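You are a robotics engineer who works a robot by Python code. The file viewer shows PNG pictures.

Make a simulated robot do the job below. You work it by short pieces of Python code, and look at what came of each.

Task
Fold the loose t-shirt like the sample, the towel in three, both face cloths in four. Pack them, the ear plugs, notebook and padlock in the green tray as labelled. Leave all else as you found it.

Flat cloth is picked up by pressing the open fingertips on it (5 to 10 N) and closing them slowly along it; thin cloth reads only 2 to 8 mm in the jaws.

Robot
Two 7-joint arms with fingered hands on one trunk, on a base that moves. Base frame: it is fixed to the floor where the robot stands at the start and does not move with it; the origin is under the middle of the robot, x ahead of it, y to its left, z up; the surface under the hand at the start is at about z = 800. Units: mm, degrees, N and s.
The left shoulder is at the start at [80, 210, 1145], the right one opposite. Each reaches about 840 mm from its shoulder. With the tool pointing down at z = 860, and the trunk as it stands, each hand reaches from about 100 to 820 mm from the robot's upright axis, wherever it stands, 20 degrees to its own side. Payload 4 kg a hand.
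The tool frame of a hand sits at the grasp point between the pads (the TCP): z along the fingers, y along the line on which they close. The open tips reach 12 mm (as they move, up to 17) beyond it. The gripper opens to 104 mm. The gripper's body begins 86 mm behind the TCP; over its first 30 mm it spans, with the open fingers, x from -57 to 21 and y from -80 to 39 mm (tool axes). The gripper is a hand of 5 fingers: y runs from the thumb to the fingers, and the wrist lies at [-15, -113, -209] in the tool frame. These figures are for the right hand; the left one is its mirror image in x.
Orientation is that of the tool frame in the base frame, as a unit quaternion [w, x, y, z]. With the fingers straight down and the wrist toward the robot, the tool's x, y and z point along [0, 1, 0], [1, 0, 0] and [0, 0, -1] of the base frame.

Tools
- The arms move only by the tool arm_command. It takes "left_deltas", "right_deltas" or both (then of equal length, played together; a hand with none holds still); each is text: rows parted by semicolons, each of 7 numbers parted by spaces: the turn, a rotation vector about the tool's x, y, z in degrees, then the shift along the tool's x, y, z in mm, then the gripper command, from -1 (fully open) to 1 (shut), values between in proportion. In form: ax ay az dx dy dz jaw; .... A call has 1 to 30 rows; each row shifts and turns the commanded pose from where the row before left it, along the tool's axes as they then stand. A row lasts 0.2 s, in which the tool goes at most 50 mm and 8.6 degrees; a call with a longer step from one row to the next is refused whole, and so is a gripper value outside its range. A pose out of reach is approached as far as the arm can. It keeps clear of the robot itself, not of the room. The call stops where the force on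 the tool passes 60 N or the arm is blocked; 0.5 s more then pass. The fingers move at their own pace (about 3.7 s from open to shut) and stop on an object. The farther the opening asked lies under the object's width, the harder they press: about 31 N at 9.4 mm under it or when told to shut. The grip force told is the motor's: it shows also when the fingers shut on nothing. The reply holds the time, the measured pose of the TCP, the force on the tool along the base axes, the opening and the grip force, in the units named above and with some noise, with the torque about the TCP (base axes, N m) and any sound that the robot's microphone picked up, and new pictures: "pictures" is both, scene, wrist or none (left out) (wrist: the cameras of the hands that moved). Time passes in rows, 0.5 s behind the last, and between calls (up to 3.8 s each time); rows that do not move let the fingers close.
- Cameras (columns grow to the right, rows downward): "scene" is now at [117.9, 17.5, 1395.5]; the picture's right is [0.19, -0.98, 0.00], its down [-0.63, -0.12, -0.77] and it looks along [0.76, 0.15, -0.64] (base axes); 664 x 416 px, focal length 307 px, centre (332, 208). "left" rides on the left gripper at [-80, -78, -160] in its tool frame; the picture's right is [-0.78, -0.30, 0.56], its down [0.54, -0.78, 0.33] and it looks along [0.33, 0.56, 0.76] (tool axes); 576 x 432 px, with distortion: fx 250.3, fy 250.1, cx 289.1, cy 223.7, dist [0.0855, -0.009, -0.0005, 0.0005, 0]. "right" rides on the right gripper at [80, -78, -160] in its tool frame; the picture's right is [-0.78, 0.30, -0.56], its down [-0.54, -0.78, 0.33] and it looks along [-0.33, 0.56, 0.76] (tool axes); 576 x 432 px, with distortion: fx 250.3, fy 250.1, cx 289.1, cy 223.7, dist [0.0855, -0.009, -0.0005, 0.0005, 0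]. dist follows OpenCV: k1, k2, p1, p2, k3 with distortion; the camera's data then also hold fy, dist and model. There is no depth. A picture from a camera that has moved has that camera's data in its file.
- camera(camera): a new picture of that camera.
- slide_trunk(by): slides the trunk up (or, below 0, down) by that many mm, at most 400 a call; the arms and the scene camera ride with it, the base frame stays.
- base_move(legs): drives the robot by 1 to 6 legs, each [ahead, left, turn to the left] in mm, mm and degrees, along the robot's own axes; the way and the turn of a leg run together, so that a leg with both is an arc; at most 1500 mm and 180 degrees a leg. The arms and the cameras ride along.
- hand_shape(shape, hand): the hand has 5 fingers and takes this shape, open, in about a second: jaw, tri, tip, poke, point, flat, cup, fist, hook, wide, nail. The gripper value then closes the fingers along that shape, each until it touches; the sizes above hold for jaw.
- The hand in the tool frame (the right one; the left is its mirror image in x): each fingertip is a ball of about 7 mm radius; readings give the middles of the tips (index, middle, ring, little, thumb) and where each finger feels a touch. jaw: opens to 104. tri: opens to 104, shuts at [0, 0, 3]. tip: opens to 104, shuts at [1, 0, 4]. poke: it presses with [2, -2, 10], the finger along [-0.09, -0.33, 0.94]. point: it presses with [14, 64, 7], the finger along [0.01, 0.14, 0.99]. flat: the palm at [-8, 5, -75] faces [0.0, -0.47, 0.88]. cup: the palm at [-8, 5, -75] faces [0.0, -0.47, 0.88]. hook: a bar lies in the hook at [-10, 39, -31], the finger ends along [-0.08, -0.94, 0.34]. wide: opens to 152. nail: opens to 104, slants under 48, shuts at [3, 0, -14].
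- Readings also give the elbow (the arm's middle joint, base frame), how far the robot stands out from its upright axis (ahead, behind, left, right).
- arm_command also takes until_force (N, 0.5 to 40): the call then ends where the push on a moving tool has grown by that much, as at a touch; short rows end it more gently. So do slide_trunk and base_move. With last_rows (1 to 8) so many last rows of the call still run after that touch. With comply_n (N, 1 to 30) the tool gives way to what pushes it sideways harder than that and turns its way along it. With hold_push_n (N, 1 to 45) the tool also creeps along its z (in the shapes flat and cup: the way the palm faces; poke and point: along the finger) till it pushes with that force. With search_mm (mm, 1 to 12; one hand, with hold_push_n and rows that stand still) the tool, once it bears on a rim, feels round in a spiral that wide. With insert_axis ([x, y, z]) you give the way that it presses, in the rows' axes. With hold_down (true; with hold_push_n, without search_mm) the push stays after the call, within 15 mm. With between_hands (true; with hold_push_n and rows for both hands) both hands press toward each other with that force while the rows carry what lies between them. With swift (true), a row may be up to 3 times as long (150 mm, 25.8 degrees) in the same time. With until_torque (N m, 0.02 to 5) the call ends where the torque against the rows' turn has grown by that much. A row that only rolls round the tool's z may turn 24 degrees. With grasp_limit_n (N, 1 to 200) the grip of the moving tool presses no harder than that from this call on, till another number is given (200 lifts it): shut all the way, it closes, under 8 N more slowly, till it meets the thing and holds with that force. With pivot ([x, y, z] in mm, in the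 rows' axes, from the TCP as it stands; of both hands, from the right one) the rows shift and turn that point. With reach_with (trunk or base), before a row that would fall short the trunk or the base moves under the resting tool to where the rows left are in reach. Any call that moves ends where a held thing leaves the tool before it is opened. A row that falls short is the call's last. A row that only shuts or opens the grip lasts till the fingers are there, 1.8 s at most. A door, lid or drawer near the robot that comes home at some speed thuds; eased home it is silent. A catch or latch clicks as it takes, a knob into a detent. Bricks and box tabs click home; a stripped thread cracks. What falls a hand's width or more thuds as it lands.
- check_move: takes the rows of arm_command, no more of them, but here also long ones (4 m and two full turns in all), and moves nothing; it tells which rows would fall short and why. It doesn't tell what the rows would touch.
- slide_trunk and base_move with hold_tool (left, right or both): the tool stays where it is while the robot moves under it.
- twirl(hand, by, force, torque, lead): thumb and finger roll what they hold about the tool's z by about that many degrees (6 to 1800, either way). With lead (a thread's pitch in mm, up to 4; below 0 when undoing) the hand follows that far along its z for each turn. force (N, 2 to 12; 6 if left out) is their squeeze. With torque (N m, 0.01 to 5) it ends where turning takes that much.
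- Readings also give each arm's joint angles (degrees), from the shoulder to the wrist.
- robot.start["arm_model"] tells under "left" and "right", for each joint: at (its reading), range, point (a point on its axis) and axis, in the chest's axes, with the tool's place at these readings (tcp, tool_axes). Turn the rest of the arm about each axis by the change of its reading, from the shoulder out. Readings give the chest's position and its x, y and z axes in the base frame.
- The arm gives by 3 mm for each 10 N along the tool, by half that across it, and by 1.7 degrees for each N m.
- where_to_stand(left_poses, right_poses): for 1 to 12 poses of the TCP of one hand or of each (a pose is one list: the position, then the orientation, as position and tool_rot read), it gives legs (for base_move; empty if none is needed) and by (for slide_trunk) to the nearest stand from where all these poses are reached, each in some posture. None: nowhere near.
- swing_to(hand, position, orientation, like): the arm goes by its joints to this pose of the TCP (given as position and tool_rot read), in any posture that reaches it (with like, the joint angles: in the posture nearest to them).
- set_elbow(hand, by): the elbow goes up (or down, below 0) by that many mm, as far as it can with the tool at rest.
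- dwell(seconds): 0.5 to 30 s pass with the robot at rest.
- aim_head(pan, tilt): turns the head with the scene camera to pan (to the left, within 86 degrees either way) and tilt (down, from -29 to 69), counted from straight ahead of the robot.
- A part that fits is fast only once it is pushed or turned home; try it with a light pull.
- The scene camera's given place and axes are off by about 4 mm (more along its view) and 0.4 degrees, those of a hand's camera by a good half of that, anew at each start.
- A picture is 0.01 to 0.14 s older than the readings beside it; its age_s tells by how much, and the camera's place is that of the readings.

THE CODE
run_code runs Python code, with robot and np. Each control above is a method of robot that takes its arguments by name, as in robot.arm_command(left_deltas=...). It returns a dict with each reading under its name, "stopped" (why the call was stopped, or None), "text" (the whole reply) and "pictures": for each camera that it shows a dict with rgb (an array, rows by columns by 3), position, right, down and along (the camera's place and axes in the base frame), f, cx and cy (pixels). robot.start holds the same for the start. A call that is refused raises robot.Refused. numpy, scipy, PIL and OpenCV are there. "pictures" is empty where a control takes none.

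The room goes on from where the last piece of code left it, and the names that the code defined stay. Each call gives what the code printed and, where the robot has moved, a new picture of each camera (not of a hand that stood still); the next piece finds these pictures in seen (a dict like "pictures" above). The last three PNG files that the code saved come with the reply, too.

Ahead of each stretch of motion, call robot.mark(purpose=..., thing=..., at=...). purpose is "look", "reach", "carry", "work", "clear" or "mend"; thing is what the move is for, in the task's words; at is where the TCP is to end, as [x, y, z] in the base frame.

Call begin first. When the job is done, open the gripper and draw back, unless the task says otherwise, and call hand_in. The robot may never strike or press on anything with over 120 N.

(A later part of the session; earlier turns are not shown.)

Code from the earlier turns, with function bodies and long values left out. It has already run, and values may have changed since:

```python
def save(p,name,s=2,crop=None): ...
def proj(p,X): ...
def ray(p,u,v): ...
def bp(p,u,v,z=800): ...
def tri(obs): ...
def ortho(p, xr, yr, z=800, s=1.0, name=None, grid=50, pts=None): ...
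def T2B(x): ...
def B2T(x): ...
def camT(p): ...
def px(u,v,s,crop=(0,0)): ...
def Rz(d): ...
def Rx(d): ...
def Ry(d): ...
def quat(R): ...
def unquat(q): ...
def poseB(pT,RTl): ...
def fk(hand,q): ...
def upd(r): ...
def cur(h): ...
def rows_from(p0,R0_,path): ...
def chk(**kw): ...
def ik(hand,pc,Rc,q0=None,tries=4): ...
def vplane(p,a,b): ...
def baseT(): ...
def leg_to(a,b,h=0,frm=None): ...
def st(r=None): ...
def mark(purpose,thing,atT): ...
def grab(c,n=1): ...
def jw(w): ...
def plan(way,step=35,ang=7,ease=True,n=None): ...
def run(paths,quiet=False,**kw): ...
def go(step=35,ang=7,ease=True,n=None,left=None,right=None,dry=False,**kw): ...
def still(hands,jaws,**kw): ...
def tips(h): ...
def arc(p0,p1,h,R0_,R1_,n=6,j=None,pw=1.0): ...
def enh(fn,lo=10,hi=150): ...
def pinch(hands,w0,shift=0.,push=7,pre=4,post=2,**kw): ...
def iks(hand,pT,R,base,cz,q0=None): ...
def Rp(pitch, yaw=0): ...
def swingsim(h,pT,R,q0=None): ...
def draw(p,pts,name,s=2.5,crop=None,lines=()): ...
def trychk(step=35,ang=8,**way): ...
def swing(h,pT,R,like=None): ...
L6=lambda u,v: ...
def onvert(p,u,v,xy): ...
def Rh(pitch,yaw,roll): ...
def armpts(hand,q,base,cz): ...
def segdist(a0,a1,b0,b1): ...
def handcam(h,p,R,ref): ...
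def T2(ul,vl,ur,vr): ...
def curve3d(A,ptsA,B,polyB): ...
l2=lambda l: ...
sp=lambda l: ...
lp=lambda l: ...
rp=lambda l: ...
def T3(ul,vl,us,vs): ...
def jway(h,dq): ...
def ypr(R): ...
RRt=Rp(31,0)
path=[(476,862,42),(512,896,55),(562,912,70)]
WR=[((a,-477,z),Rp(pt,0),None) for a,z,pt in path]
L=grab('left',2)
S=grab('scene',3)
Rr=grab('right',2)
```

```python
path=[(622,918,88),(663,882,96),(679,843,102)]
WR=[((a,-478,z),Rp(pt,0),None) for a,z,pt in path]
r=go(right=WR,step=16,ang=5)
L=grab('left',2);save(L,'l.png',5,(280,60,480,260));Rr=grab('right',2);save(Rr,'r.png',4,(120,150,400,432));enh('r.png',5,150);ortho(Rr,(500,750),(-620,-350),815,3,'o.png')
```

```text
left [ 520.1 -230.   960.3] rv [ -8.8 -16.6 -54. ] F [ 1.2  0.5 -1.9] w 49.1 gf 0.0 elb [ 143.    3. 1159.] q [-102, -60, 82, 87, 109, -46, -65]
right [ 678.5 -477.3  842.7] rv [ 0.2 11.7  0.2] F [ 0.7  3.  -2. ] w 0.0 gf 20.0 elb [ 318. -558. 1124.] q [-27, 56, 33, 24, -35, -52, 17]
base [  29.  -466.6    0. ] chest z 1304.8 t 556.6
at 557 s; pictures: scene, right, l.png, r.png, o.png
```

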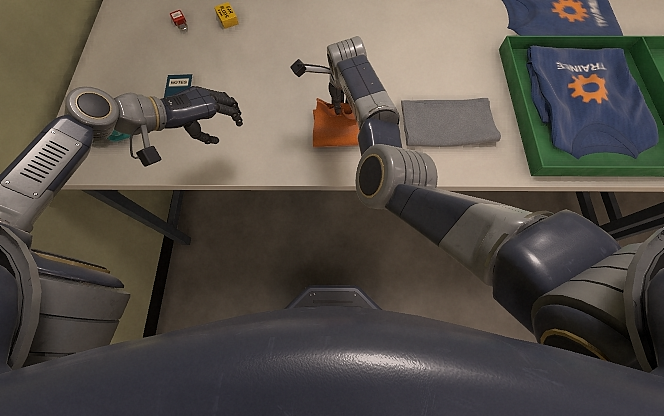

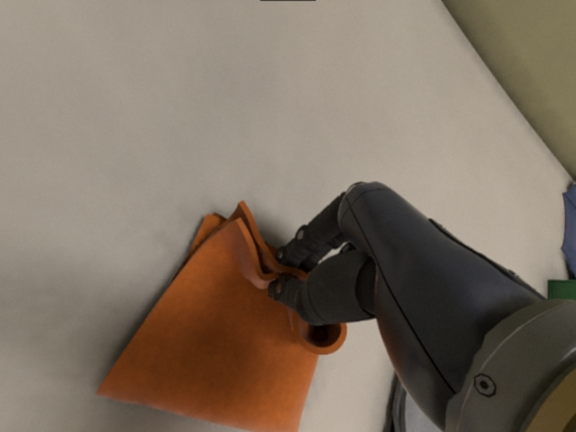

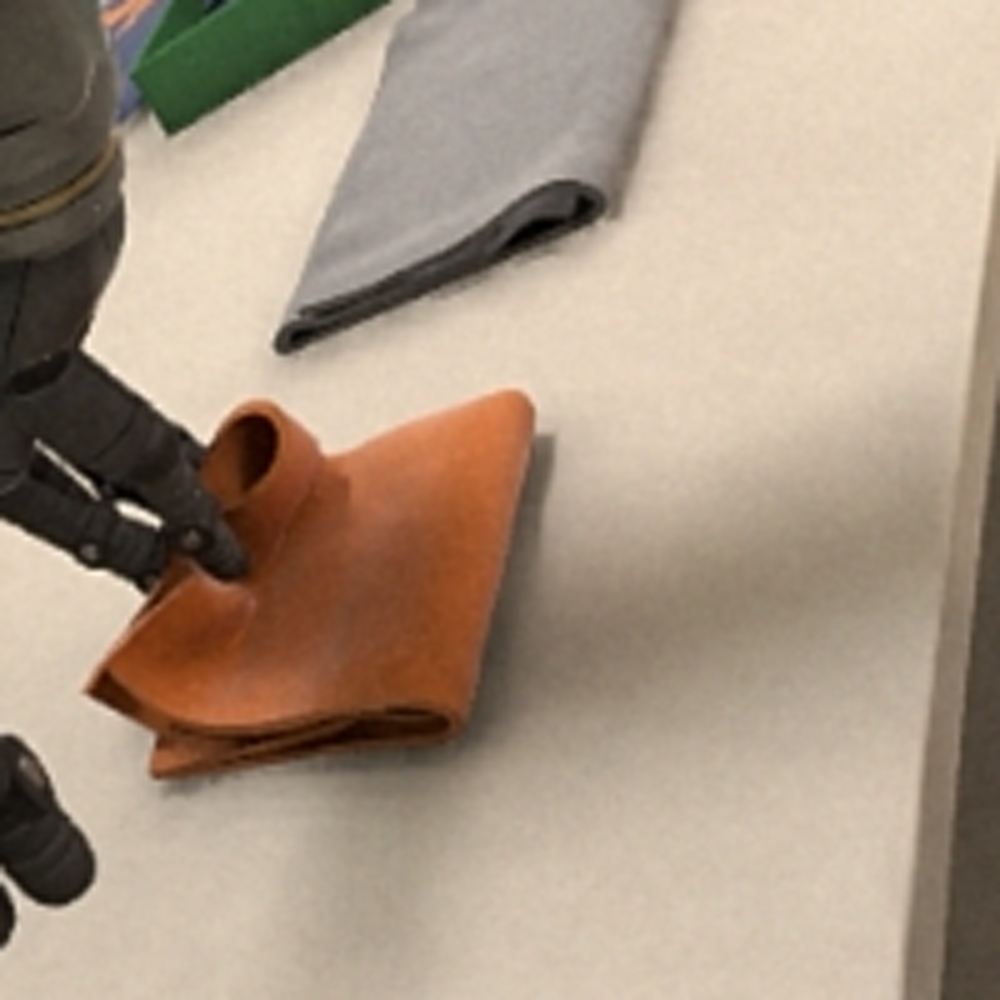

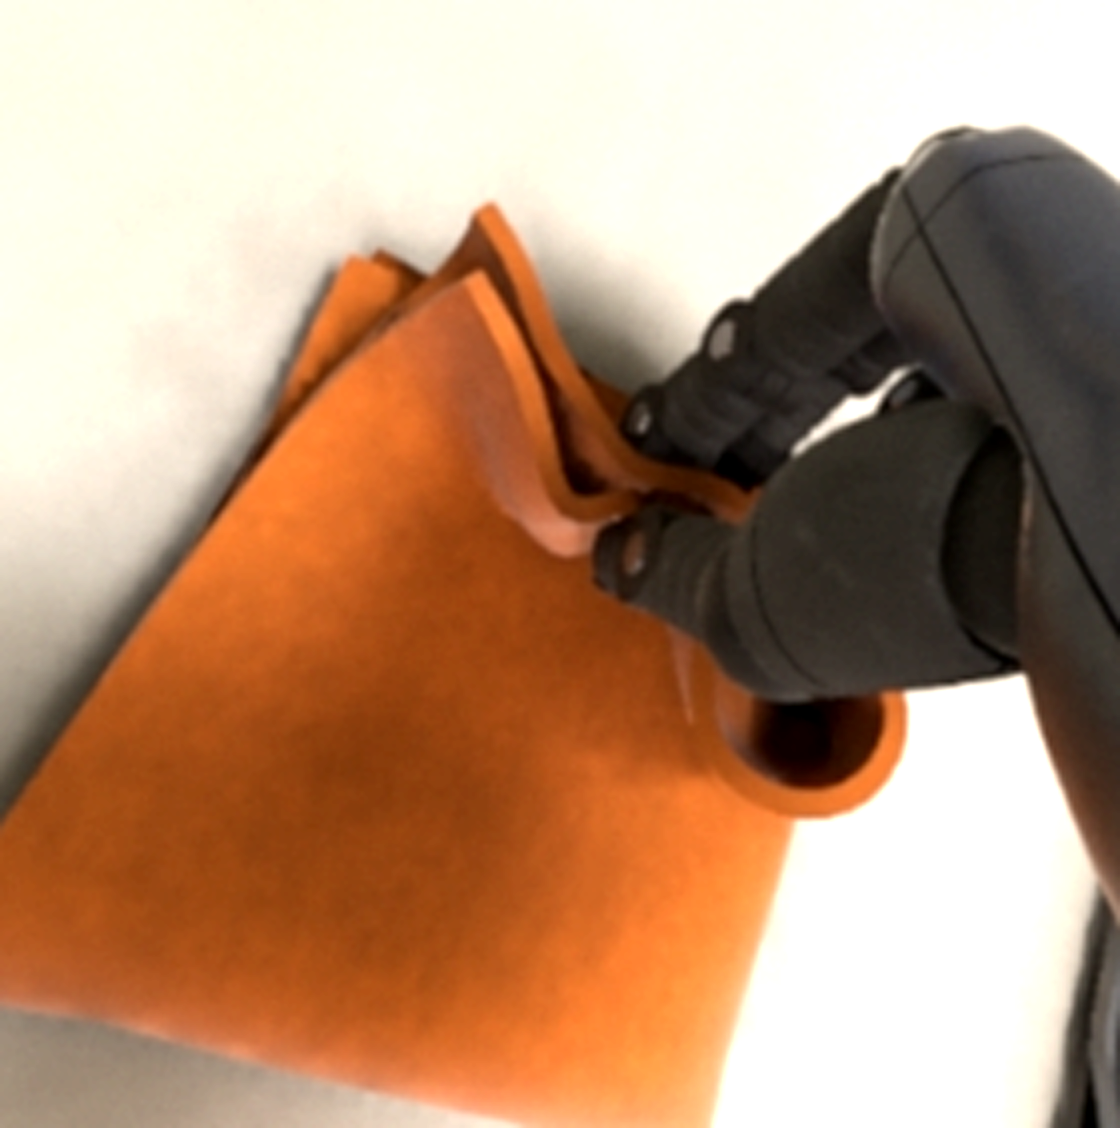

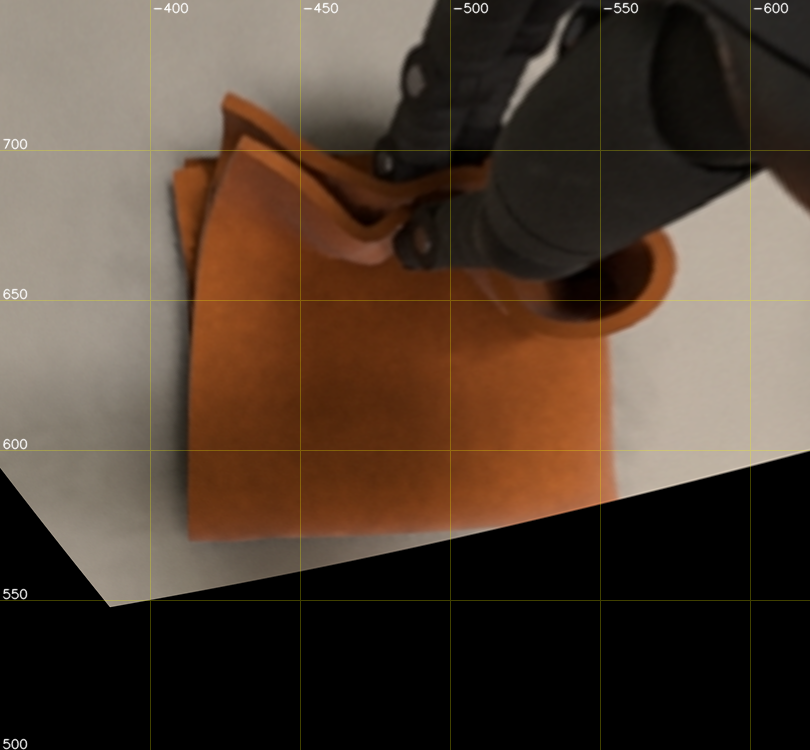

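```python
mark('clear','face cloth',(670,-490,900))
r=go(right=[((682,-479,838),Rp(98,0),jw(30))],n=5,ease=False,quiet=True)
r=go(right=[((700,-484,846),Rp(92,0),jw(40)),((695,-490,880),Rp(88,0),jw(44))],step=12)
L=grab('left',2);save(L,'l.png',5,(280,60,480,260));Rr=grab('right',2);save(Rr,'r.png',4,(120,150,400,432));enh('r.png',5,150);ortho(Rr,(500,750),(-620,-350),815,3,'o.png')
```

```text
left [ 520.2 -230.   960.2] rv [ -8.8 -16.6 -54. ] F [ 1.2  0.3 -2.3] w 49.1 gf 0.1 elb [ 143.    3. 1159.] q [-102, -60, 82, 87, 109, -46, -65]
right [ 694.7 -490.   879.9] rv [-0.4 -2.3  0.1] F [ 0.   2.1 -0.4] w 43.8 gf 0.1 elb [ 273. -553. 1086.] q [-34, 46, 34, 45, -33, -48, 14]
base [  29.  -466.6    0. ] chest z 1304.9 t 559.7
at 560 s; pictures: scene, right, l.png, r.png, o.png
```

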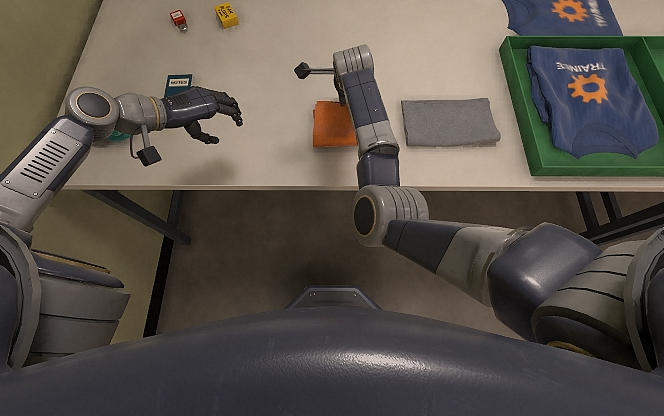

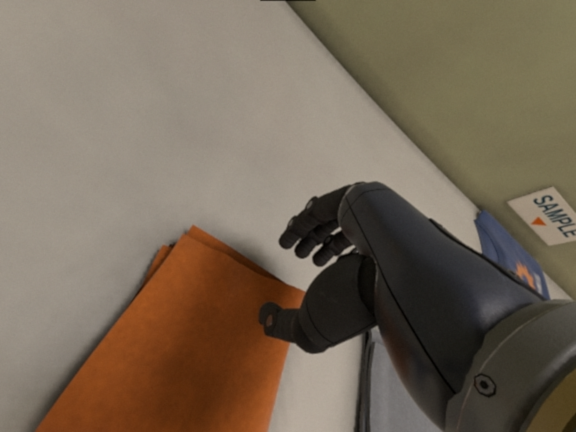

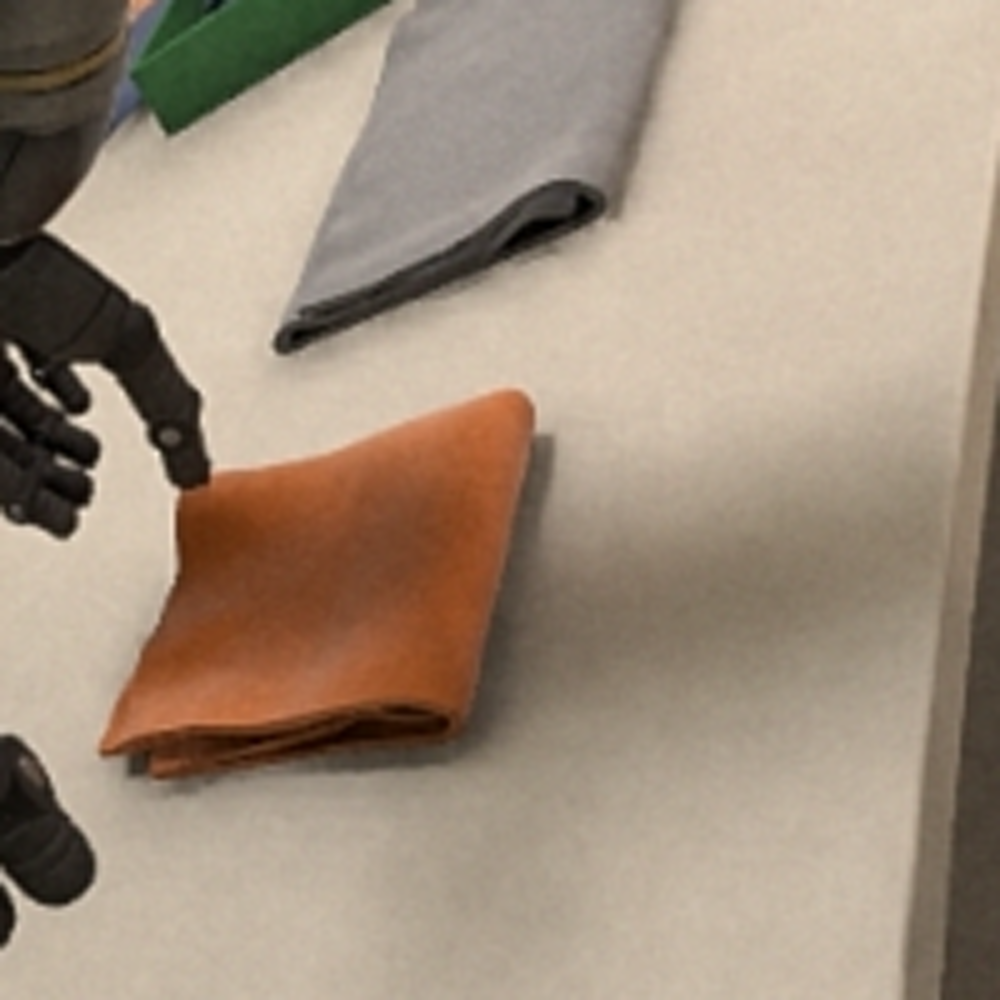

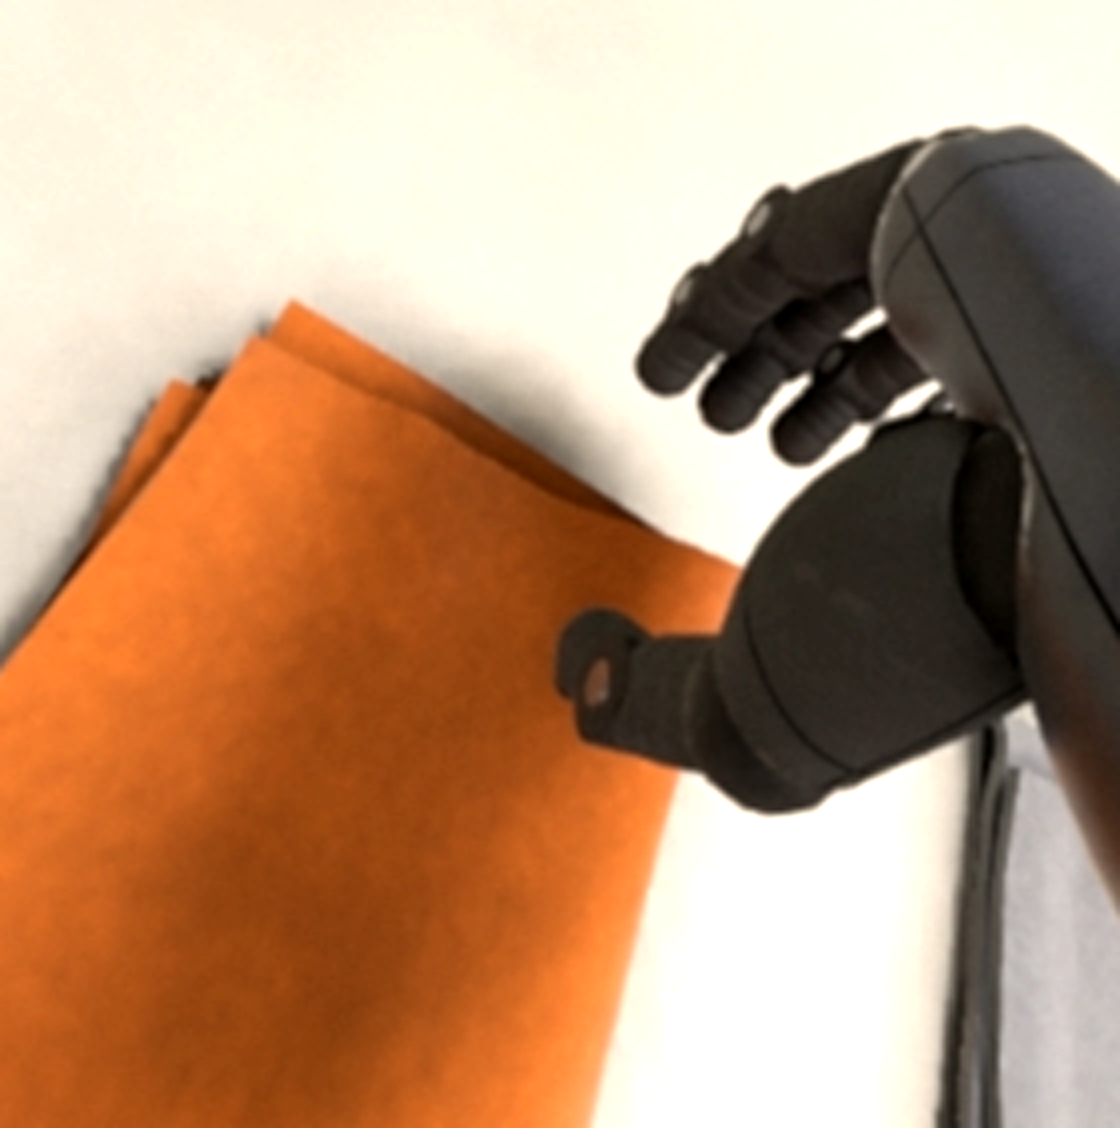

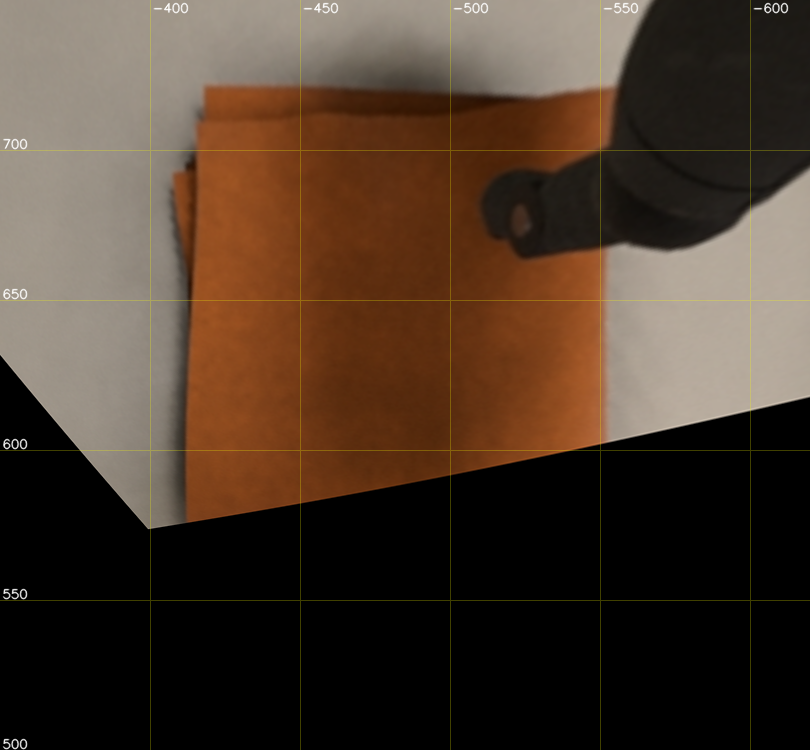

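```python
L=grab('left',6);Rr=grab('right',4)
save(L,'l.png',12,(290,180,390,230));enh('l.png',10,200)
cl=(280,60);cr=(120,150)
print('inner corner',tri([(L,*px(100,750,5,cl)),(Rr,*px(293,301,4,cr))]))
print('bottom corner',tri([(L,*px(152,772,5,cl)),(Rr,*px(172,381,4,cr))]))
S=grab('scene',5);ortho(S,(500,780),(-620,-350),815,3,'o.png')
```

```text
inner corner (array([ 719.4, -418.4,  818.6]), array([0.3, 0.3]))
bottom corner (array([ 692.3, -408.1,  813.4]), array([0.2, 0.2]))
at 560 s; pictures: l.png, o.png
```

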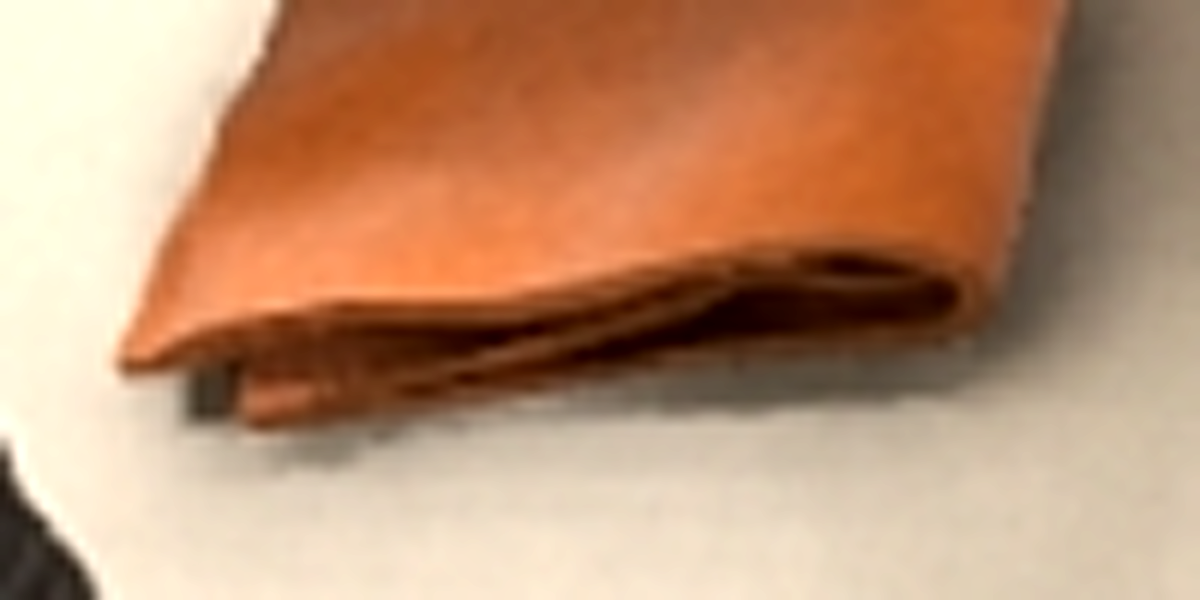

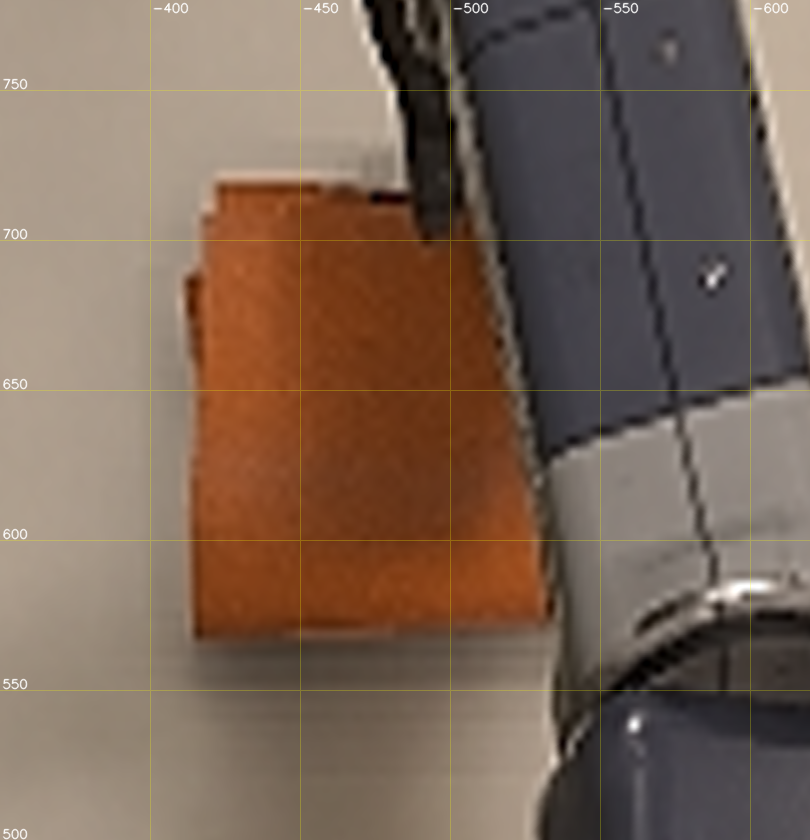

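```python
mark('mend','face cloth',(700,-474,828))
r=robot.base_move(legs=[leg_to(105,-480,0)]);upd(r)
RG=Rp(110,0)
r=go(right=[((722,-474,850),Rp(104,0),jw(44)),((710,-472,823),RG,jw(44))],step=16,ang=6,quiet=True)
r=go(right=[((688,-472,823),RG,jw(44))],step=8,until_force=7)
print(tips('right'))
L=grab('left',3);save(L,'l.png',6,(300,100,500,280));Rr=grab('right',2);save(Rr,'r.png',5,(170,170,380,380));enh('r.png',5,150)
```

```text
left [ 595.8 -242.6  960.3] rv [ -8.8 -16.6 -54. ] F [ 2.   0.5 -2.1] w 49.1 gf 0.0 elb [ 219.   -9. 1159.] q [-102, -60, 82, 87, 109, -46, -65]
right [ 687.2 -472.2  823.2] rv [-0.1 20.   0.1] F [-1.8  2.6 -1.3] w 44.0 gf 0.0 elb [ 359. -557. 1100.] q [-34, 50, 36, 34, -32, -62, 16]
base [ 1.058e+02 -4.803e+02  2.000e-01] chest z 1304.9 t 564.9
[[ 713.  -465.8  809.3]
 [ 713.1 -482.7  809.7]
 [ 714.7 -500.1  813.6]
 [ 721.8 -515.5  823.2]
 [ 658.2 -472.1  830.5]]
at 565 s; pictures: scene, right, left, l.png, r.png
```

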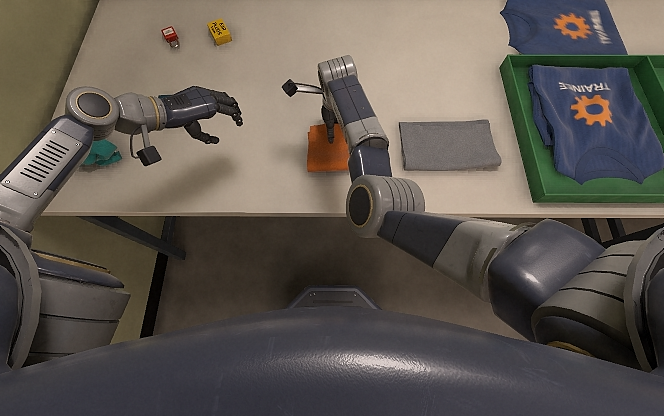

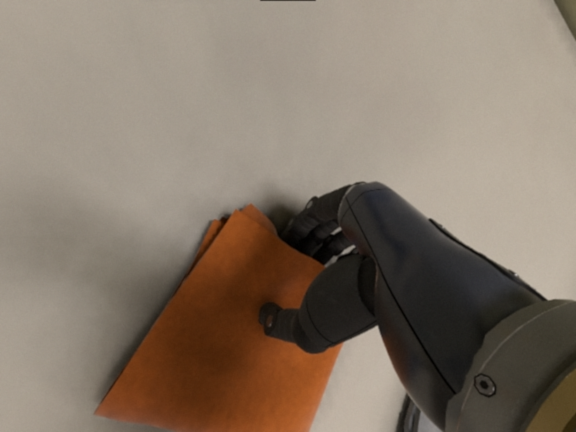

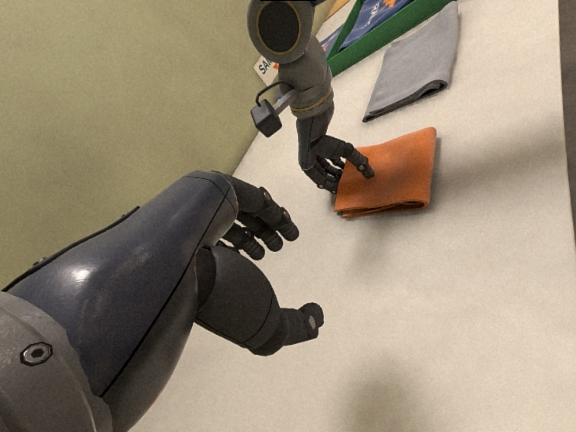

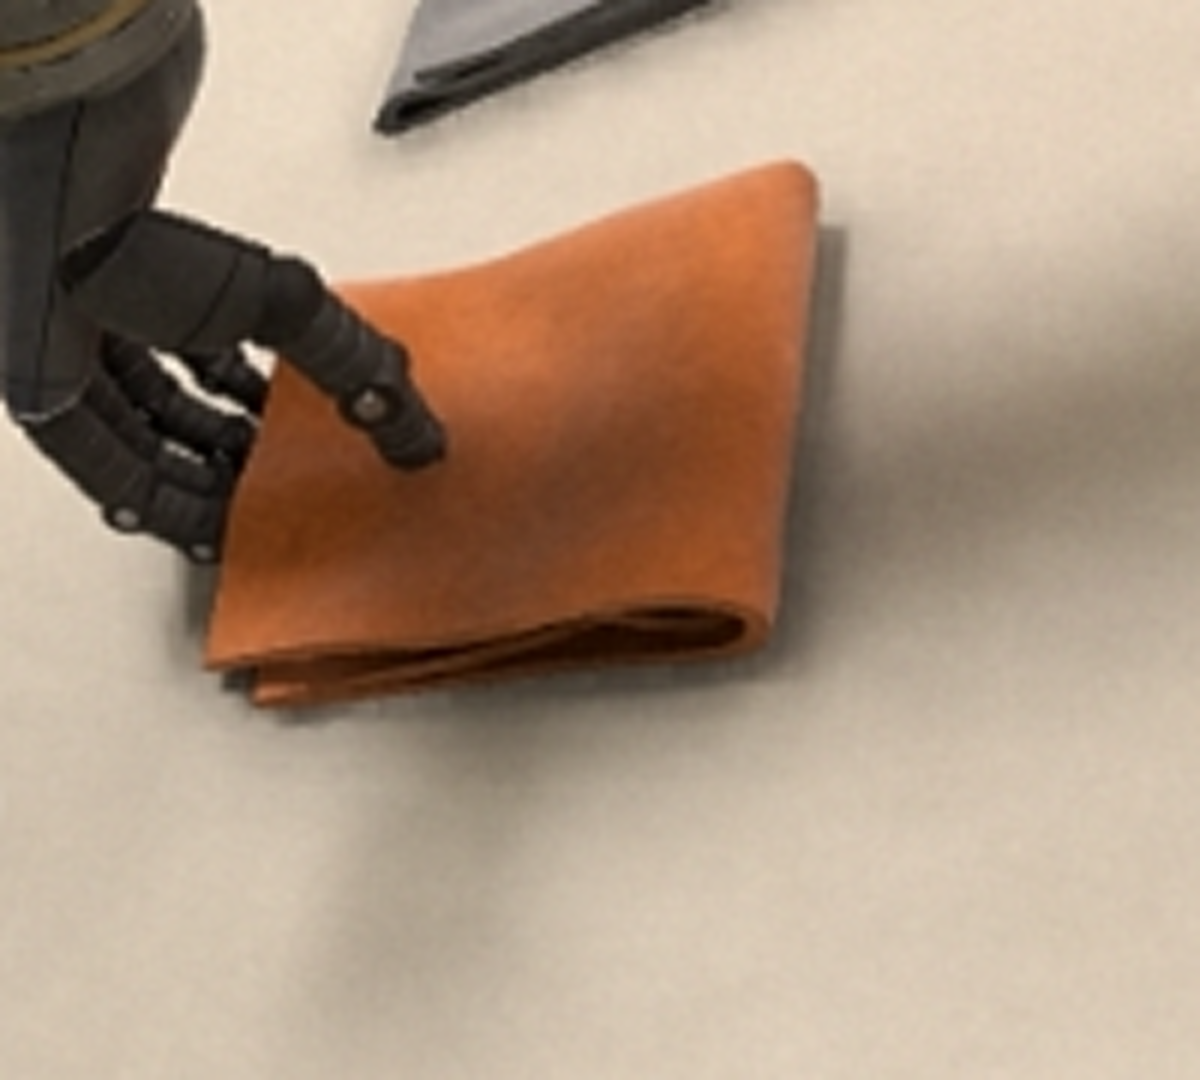

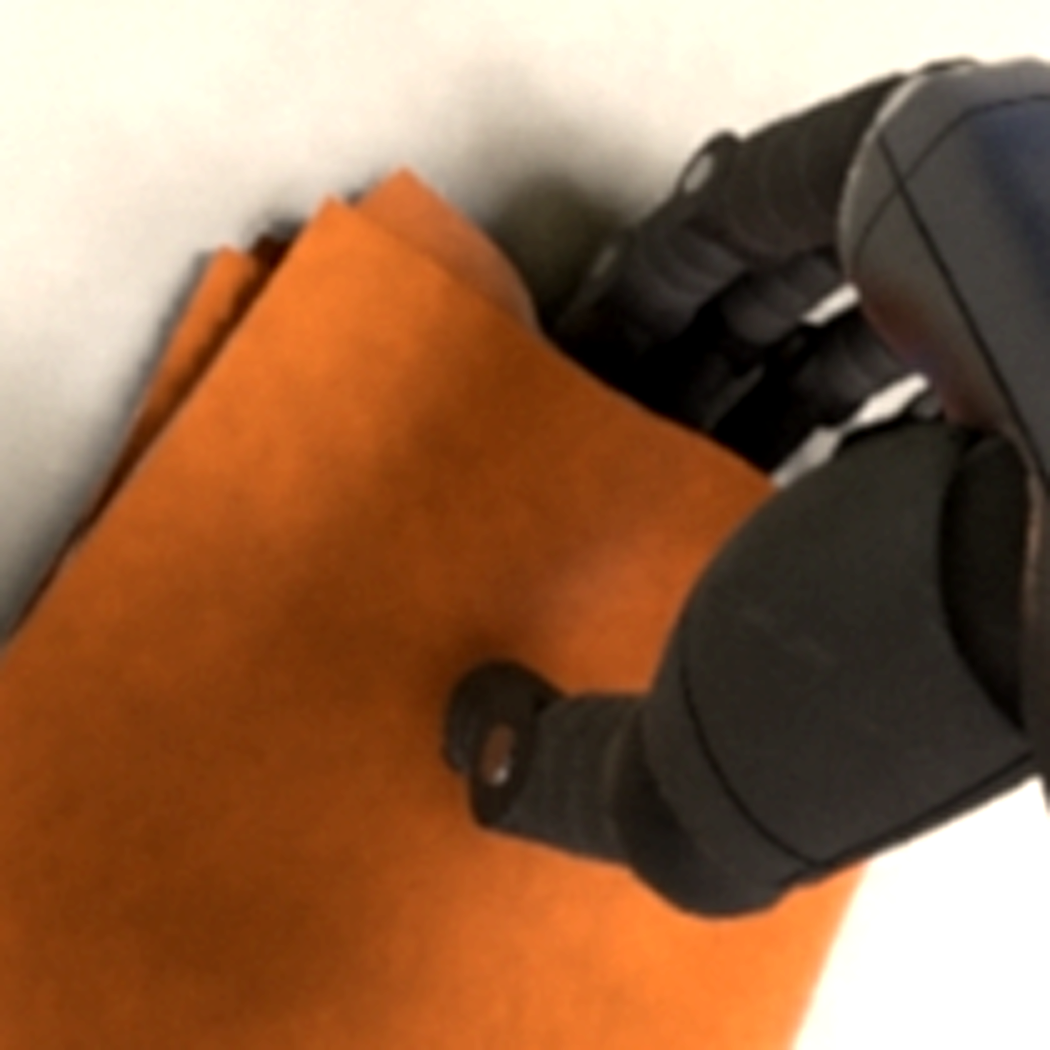

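```python
L=grab('left',8);save(L,'l.png',14,(305,160,385,230));enh('l.png',0,150)
Rr=grab('right',6);save(Rr,'r.png',10,(220,190,330,290));enh('r.png',0,110)
ortho(Rr,(540,760),(-580,-380),818,4,'o.png')
```

```text
at 565 s; pictures: l.png, r.png, o.png
```

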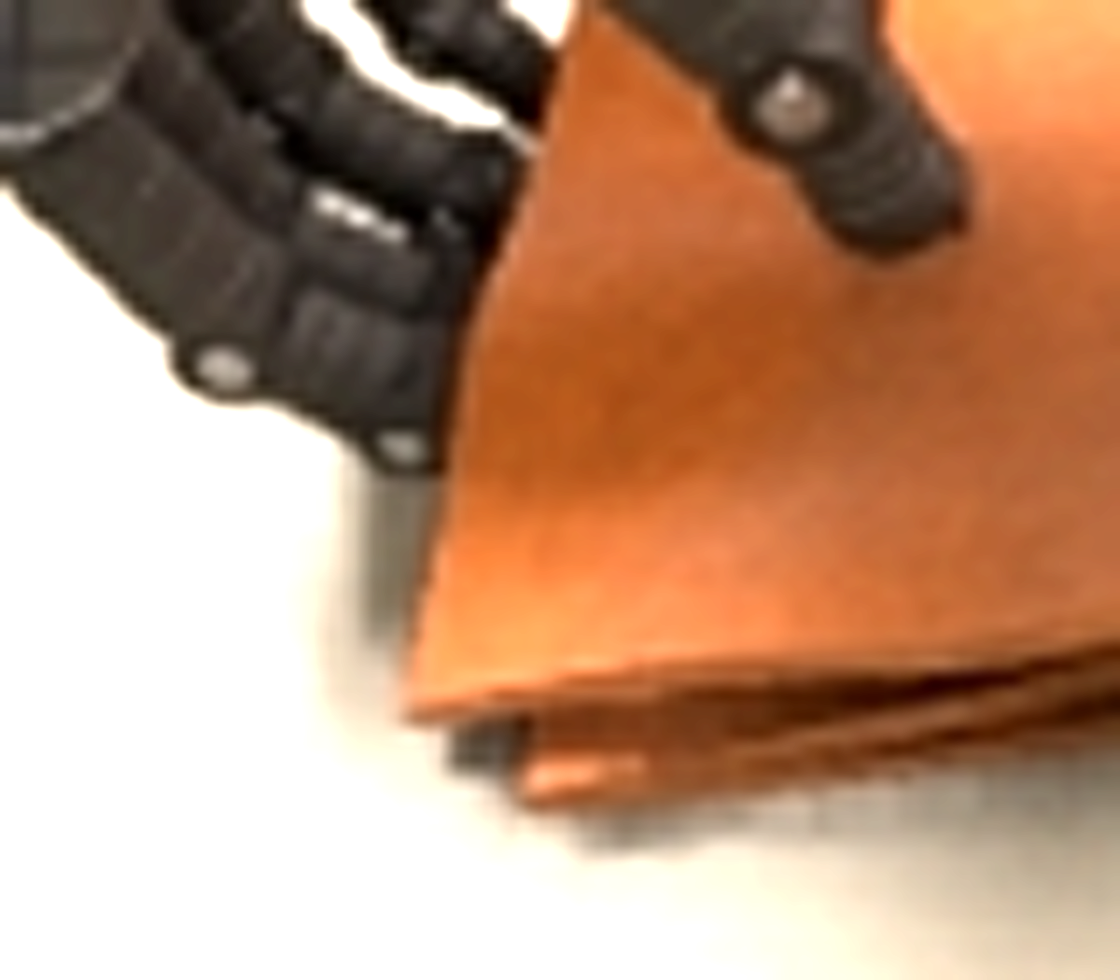

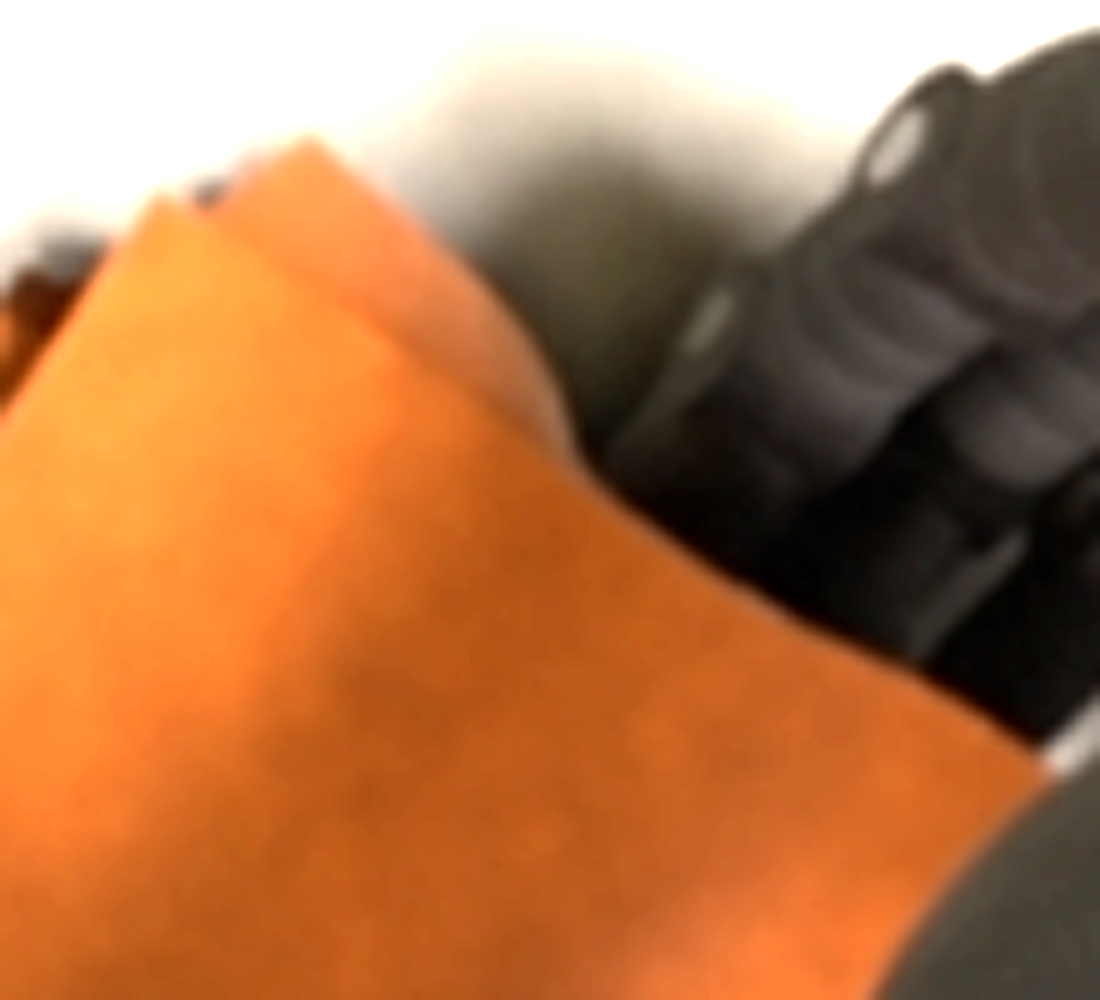

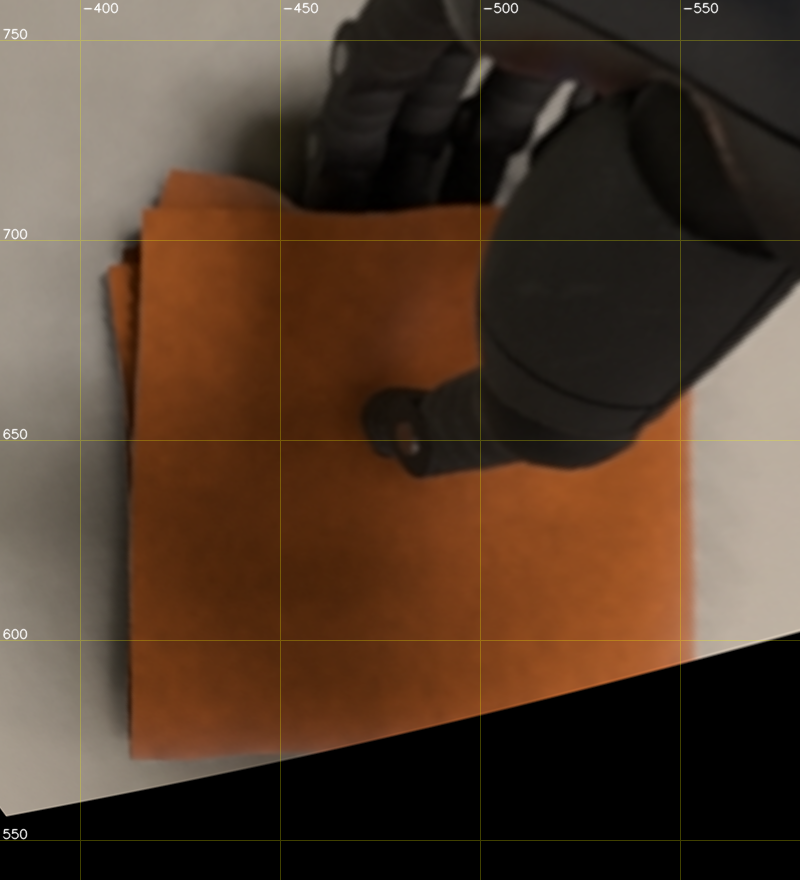

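```python
mark('clear','face cloth',(700,-500,930))
r=go(right=[((706,-472,828),RG,jw(50)),((715,-480,870),Rp(102,0),jw(54)),((660,-560,960),Rp(85,15),jw(54))],step=20,ang=6)
L=grab('left',5);save(L,'l.png',8,(305,110,455,240));S=grab('scene',5);ortho(S,(540,760),(-580,-380),818,4,'o.png')
```

```text
left [ 595.8 -242.7  960.3] rv [ -8.8 -16.6 -54. ] F [ 2.2  0.8 -2.1] w 49.1 gf 0.1 elb [ 219.   -9. 1159.] q [-102, -60, 82, 87, 109, -46, -65]
right [ 658.9 -559.9  959.7] rv [ 0.6 -5.1 15. ] F [ 1.6  3.1 -2.6] w 53.3 gf 0.1 elb [ 262. -602. 1028.] q [-42, 26, 39, 92, -6, -71, -15]
base [ 1.058e+02 -4.803e+02  2.000e-01] chest z 1304.7 t 567.8
at 568 s; pictures: scene, right, l.png, o.png
```

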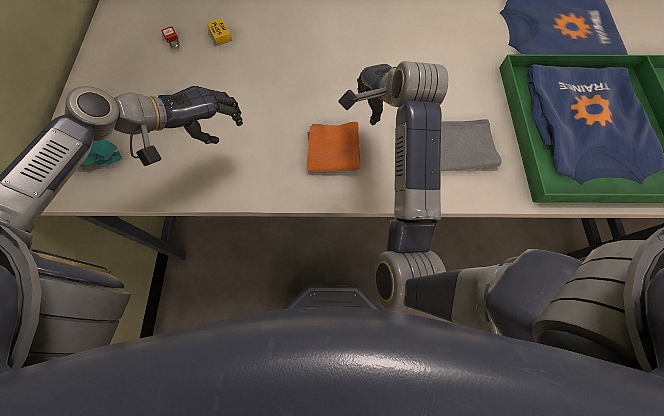

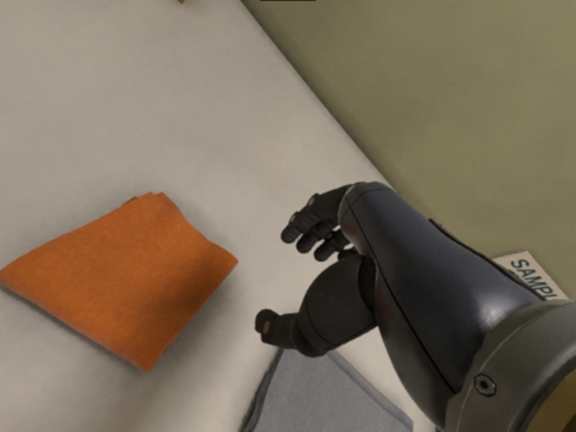

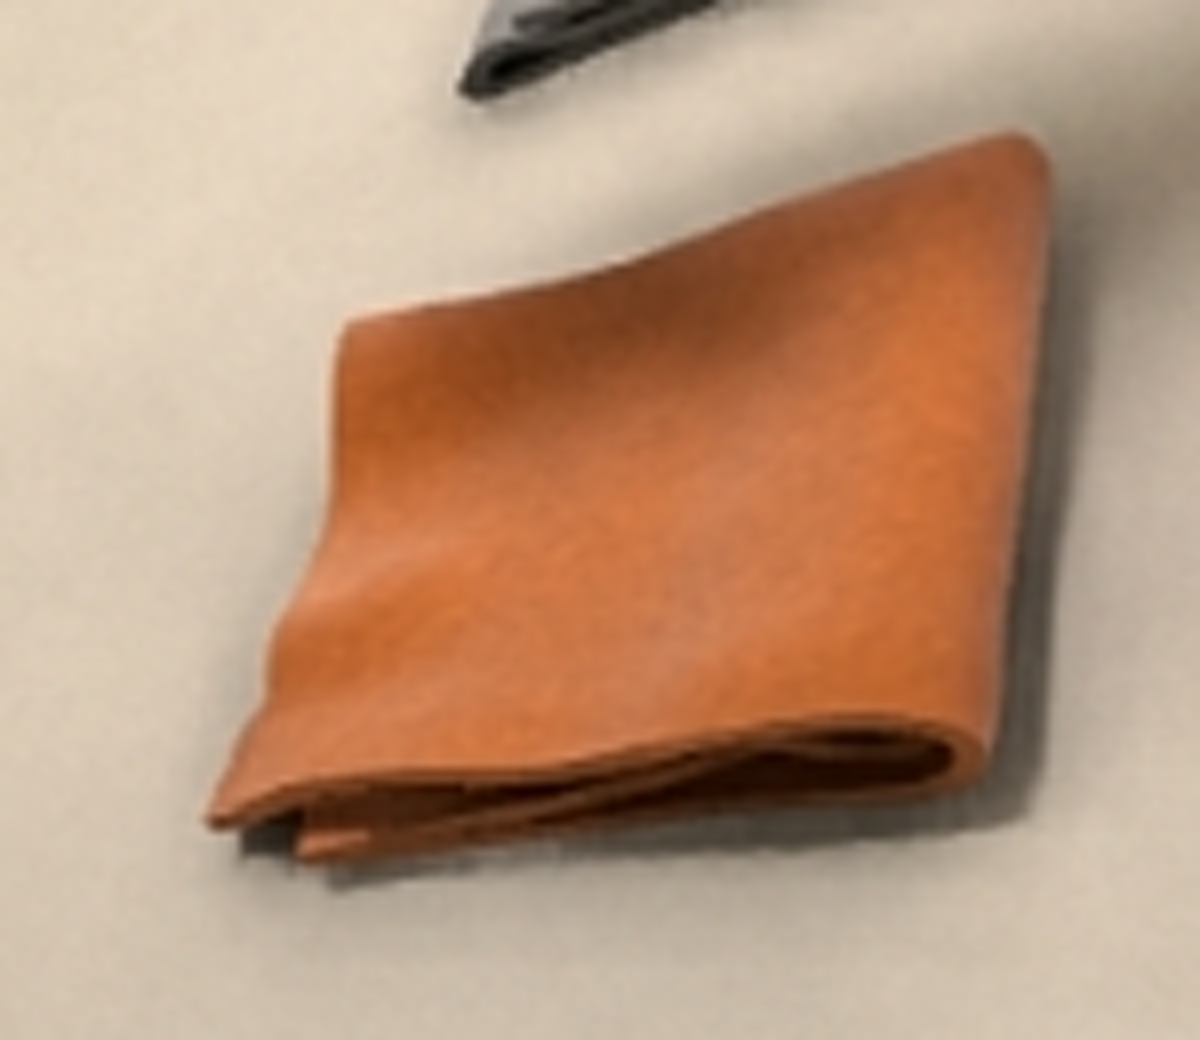

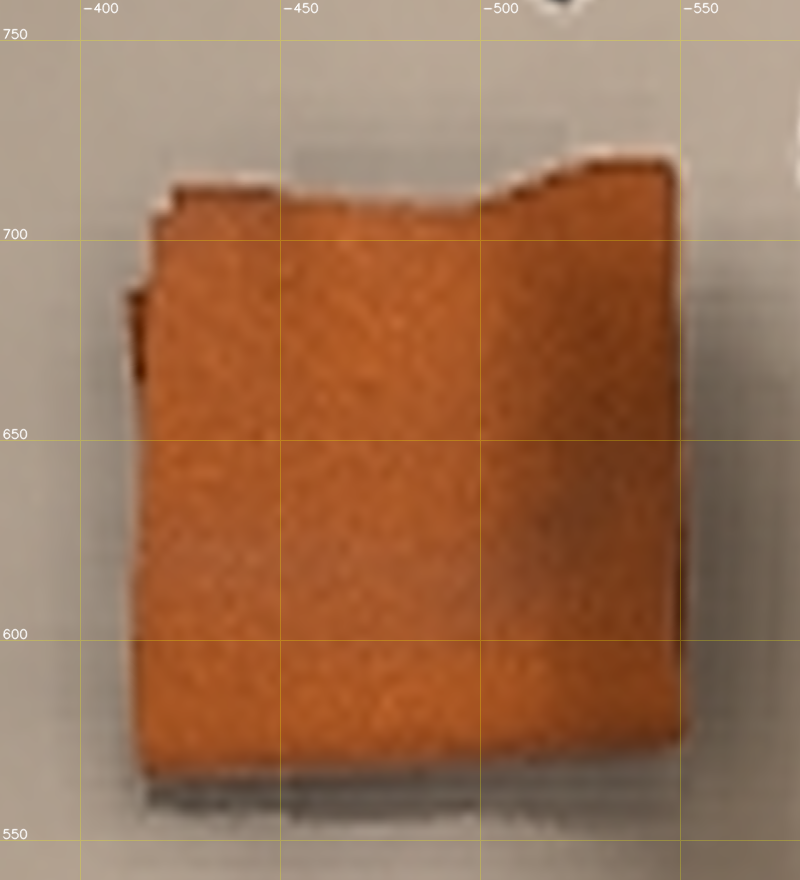

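```python
p=grab('scene',3)
save(p,'s0.png',2)
print(baseT())
```

```text
(np.float64(105.79119073744896), np.float64(-480.3179613155776), 0.1999999999999993)
at 568 s; pictures: s0.png
```

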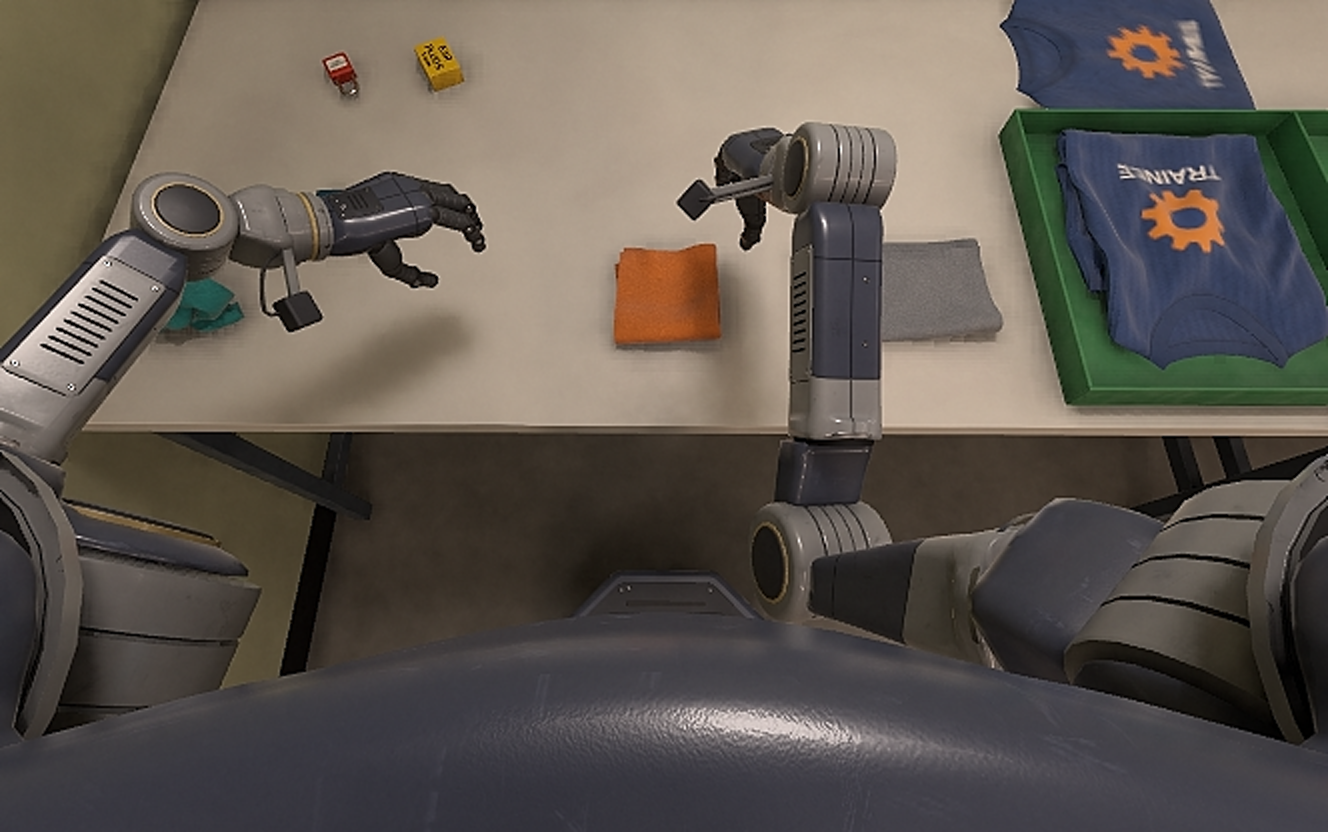

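```python
st()
```

```text
left [ 595.8 -242.7  960.3] rv [ -8.8 -16.6 -54. ] F [ 2.2  0.8 -2.1] w 49.1 gf 0.1 elb [ 219.   -9. 1159.] q [-102, -60, 82, 87, 109, -46, -65]
right [ 658.9 -559.9  959.7] rv [ 0.6 -5.1 15. ] F [ 1.6  3.1 -2.6] w 53.3 gf 0.1 elb [ 262. -602. 1028.] q [-42, 26, 39, 92, -6, -71, -15]
base [ 1.058e+02 -4.803e+02  2.000e-01] chest z 1304.7 t 567.8
at 568 s; pictures: none, as the robot has not moved
```

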